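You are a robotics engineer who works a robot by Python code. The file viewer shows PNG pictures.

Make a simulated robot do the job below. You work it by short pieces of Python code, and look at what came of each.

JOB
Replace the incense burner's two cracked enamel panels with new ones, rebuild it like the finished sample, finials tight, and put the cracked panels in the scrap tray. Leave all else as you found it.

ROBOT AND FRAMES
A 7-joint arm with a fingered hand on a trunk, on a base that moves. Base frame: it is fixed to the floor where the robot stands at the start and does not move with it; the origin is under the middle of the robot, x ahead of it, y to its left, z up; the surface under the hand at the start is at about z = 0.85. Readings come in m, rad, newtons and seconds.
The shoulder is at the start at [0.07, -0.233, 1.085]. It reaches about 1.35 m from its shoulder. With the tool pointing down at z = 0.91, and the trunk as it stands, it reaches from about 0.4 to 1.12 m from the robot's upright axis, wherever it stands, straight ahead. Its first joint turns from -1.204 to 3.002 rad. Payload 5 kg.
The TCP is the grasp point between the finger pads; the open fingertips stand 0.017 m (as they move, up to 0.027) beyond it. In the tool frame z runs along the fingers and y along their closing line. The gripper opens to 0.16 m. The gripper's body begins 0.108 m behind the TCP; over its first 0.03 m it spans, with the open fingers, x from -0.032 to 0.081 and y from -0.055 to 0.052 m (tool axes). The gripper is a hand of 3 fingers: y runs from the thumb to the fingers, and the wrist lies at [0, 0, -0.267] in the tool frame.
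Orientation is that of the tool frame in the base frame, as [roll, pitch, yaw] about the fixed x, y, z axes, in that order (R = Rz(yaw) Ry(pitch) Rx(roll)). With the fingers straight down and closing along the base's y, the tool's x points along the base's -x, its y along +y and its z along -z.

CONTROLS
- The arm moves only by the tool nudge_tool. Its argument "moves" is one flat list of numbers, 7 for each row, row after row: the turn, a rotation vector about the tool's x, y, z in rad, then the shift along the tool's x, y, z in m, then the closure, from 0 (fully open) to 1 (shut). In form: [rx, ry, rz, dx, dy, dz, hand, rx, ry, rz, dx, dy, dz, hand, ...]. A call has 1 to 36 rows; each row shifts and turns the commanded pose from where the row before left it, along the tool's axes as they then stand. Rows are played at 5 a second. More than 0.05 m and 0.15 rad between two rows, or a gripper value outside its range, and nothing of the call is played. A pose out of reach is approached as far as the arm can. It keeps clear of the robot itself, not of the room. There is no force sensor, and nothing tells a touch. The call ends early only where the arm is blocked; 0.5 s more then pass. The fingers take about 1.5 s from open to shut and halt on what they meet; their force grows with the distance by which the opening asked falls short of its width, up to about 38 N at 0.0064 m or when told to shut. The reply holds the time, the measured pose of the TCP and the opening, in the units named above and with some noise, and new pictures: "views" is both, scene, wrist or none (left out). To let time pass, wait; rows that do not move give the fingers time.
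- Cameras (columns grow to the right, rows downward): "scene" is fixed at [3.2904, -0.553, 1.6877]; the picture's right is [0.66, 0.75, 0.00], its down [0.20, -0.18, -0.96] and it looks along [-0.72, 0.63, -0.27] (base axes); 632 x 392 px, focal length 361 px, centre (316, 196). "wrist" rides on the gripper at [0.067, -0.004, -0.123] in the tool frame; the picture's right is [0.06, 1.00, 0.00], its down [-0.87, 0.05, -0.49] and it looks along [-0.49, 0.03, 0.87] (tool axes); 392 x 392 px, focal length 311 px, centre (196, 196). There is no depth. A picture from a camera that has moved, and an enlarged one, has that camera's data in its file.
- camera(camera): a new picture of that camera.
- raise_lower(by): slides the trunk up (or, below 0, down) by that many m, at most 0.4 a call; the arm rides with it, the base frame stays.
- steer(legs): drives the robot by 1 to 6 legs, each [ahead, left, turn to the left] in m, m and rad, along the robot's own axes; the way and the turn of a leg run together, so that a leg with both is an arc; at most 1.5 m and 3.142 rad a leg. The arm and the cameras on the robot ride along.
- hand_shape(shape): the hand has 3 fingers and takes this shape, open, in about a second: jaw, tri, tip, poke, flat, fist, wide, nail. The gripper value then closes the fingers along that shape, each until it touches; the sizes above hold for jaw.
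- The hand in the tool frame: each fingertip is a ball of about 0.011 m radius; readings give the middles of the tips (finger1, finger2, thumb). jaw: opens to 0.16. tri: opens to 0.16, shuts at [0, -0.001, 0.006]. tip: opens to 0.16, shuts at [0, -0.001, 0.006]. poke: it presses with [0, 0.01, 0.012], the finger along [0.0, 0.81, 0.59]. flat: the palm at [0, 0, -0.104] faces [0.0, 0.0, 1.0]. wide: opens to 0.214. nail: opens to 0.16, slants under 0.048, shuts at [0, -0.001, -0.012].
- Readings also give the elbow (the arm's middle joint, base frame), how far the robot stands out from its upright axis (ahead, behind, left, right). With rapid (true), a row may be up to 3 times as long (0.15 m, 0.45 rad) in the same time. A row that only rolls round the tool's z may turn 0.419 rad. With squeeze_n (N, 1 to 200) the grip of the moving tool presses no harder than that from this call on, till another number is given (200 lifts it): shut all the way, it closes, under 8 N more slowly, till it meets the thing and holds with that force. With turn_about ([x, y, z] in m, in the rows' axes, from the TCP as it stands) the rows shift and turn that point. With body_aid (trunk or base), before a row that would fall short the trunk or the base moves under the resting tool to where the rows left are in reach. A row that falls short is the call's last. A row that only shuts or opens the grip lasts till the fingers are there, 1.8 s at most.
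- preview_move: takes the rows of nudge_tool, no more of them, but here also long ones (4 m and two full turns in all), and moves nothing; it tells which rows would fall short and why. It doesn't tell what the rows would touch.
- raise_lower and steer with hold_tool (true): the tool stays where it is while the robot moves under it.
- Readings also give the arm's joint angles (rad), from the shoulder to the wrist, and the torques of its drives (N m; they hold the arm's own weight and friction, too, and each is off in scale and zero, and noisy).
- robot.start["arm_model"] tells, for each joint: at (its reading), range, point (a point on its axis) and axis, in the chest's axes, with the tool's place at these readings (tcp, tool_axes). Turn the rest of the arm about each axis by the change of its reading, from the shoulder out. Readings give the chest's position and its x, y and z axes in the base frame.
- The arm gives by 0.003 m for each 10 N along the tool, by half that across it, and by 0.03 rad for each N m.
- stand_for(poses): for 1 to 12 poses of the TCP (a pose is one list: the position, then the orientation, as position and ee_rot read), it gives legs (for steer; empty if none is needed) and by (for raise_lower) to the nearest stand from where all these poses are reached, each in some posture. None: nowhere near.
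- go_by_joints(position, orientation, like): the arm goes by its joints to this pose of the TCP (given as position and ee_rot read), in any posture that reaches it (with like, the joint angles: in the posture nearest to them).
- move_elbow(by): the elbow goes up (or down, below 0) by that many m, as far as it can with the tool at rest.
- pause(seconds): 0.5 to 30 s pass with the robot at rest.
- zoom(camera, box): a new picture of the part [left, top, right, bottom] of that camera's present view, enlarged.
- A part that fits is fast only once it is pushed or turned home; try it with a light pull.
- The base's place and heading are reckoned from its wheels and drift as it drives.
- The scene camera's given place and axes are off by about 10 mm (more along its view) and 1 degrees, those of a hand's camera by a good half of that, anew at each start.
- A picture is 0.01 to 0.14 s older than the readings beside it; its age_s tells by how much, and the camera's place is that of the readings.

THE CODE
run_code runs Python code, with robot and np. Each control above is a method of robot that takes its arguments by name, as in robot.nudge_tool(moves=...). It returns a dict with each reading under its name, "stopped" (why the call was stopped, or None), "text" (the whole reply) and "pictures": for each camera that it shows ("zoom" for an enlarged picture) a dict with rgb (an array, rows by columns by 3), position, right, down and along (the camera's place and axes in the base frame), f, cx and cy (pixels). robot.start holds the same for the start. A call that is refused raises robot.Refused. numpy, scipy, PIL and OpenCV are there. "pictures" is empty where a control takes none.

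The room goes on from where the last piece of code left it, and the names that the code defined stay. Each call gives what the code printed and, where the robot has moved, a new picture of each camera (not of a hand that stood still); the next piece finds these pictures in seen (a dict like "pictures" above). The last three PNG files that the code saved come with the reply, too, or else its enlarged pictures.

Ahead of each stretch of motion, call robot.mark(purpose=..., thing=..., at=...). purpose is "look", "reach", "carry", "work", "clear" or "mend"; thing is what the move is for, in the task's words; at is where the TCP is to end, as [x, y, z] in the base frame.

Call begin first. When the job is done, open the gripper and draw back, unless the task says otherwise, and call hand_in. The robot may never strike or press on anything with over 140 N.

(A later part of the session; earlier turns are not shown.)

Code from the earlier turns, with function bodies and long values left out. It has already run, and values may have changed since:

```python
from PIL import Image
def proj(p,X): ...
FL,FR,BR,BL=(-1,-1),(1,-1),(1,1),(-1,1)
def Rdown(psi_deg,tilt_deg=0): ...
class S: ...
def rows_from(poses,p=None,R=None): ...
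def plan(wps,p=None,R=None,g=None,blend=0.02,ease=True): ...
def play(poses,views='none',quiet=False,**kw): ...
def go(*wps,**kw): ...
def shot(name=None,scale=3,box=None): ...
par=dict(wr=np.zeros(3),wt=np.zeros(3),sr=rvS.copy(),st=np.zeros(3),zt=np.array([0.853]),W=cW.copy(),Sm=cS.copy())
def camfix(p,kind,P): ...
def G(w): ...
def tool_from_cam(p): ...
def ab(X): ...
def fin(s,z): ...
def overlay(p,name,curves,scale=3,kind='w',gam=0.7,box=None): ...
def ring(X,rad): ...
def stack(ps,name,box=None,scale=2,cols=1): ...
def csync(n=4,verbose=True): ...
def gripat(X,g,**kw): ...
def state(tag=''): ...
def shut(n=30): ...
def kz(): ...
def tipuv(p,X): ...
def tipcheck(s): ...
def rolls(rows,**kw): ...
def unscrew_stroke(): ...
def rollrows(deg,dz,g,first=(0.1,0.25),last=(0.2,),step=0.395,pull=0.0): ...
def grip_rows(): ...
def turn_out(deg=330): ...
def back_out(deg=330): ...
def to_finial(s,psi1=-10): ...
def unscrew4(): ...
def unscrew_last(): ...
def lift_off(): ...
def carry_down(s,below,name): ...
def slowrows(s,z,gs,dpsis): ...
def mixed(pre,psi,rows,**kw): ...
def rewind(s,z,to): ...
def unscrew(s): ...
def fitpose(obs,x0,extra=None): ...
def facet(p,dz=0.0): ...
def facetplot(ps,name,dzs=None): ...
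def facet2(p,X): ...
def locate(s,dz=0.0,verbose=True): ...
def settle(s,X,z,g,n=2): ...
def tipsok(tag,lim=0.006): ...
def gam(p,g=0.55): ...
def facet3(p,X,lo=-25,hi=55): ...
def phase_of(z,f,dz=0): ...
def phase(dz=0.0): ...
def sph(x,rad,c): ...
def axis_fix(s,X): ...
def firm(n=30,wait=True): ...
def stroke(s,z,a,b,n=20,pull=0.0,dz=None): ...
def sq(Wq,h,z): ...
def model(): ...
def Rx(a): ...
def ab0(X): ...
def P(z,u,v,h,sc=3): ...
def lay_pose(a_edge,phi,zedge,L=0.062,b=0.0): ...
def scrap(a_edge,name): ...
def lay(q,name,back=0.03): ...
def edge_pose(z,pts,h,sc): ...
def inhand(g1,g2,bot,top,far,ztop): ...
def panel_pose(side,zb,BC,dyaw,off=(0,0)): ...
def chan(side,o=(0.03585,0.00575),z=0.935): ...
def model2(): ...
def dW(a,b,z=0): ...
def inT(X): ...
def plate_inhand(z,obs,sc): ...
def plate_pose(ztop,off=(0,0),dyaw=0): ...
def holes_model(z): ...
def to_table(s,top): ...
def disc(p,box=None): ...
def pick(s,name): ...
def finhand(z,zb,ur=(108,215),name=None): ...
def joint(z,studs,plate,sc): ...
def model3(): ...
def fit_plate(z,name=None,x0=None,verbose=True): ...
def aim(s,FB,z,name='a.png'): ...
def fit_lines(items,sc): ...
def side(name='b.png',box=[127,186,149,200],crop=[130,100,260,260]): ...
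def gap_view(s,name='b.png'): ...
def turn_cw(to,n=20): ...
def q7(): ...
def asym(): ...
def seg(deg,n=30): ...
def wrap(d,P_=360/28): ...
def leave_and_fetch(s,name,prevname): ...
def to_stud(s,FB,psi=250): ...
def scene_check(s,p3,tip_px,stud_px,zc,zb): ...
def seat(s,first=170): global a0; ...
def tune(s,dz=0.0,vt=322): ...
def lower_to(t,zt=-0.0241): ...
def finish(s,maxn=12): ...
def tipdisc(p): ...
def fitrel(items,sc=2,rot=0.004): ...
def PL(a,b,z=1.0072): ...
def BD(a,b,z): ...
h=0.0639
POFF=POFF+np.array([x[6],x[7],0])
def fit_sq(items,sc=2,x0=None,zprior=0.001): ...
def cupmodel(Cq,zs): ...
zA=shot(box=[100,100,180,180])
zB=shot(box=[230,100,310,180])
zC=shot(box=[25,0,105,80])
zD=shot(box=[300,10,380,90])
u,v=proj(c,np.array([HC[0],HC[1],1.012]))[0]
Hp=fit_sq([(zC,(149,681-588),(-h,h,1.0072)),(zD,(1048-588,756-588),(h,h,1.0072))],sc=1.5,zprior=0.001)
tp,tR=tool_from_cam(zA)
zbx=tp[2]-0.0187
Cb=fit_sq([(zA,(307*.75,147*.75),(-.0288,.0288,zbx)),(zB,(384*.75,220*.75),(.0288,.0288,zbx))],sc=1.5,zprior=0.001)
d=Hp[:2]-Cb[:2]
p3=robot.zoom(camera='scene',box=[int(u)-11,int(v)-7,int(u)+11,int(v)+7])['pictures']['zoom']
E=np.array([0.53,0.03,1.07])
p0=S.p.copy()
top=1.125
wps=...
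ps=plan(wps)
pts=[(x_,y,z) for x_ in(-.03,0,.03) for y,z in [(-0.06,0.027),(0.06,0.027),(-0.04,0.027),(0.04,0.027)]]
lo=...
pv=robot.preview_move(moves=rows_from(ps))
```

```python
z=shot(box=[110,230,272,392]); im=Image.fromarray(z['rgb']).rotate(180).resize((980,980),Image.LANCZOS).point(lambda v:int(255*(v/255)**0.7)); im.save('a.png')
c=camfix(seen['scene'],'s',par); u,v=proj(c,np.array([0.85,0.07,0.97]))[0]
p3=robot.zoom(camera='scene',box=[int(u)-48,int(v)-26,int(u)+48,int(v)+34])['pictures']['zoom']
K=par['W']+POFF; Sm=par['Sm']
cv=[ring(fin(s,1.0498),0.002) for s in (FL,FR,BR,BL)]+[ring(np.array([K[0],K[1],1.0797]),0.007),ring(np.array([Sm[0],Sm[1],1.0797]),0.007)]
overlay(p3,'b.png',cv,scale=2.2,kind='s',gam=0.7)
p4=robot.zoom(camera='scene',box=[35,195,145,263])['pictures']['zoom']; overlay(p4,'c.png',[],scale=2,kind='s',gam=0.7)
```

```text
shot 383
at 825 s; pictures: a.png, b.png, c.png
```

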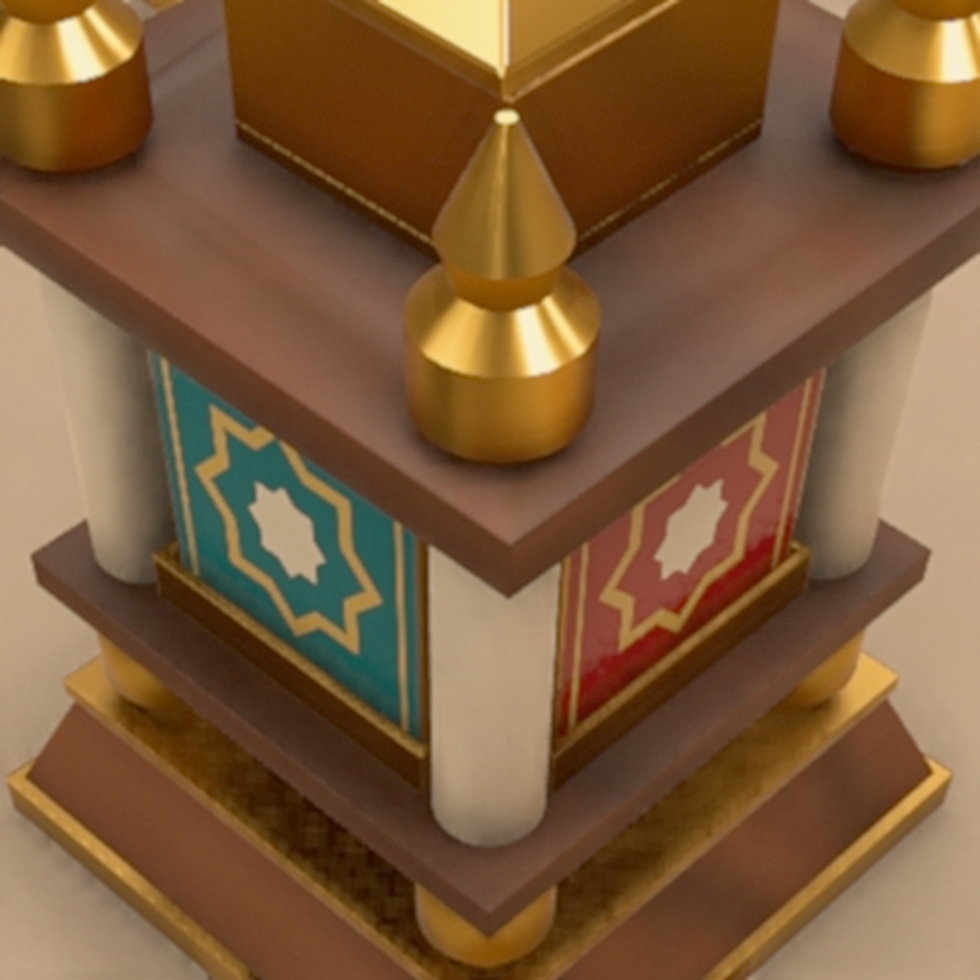

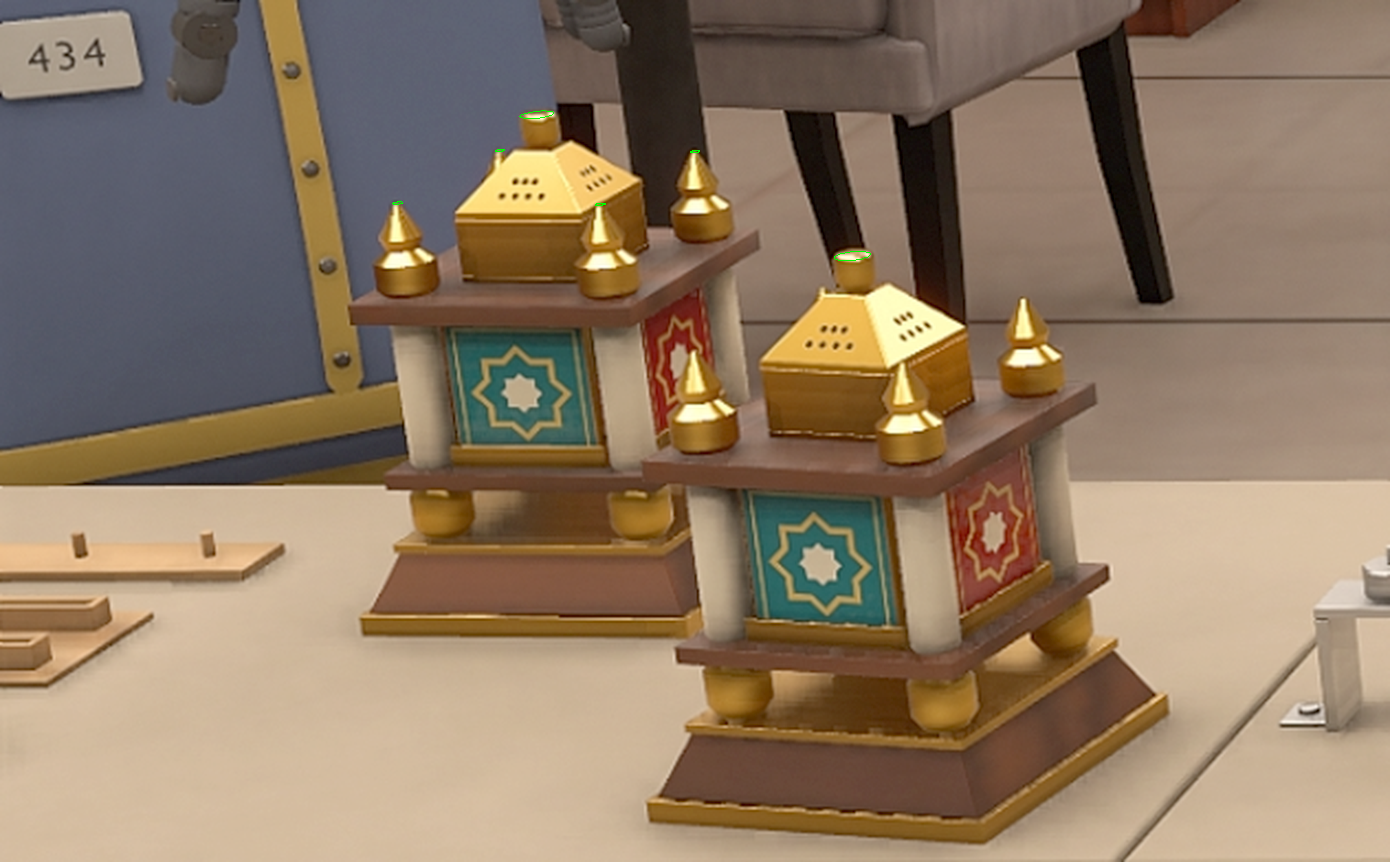

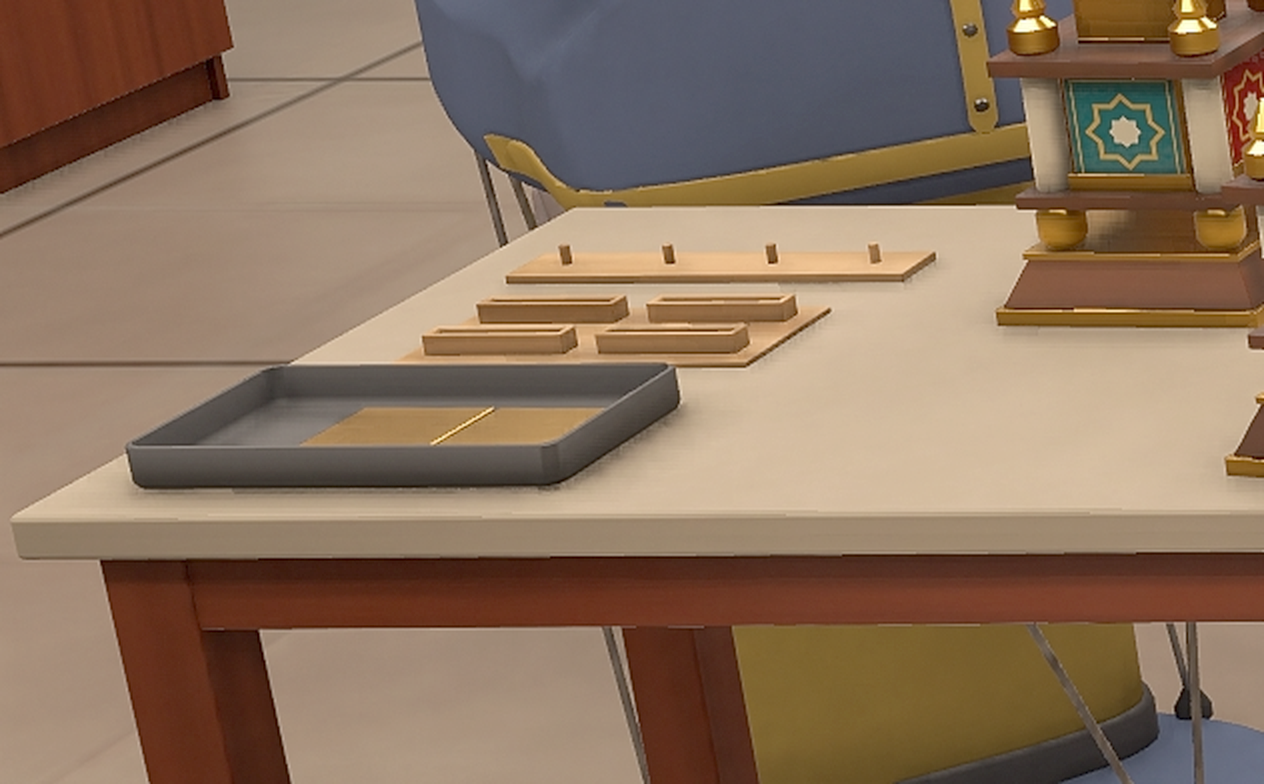

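Request:
hand_in()

```text
Handed in.
```

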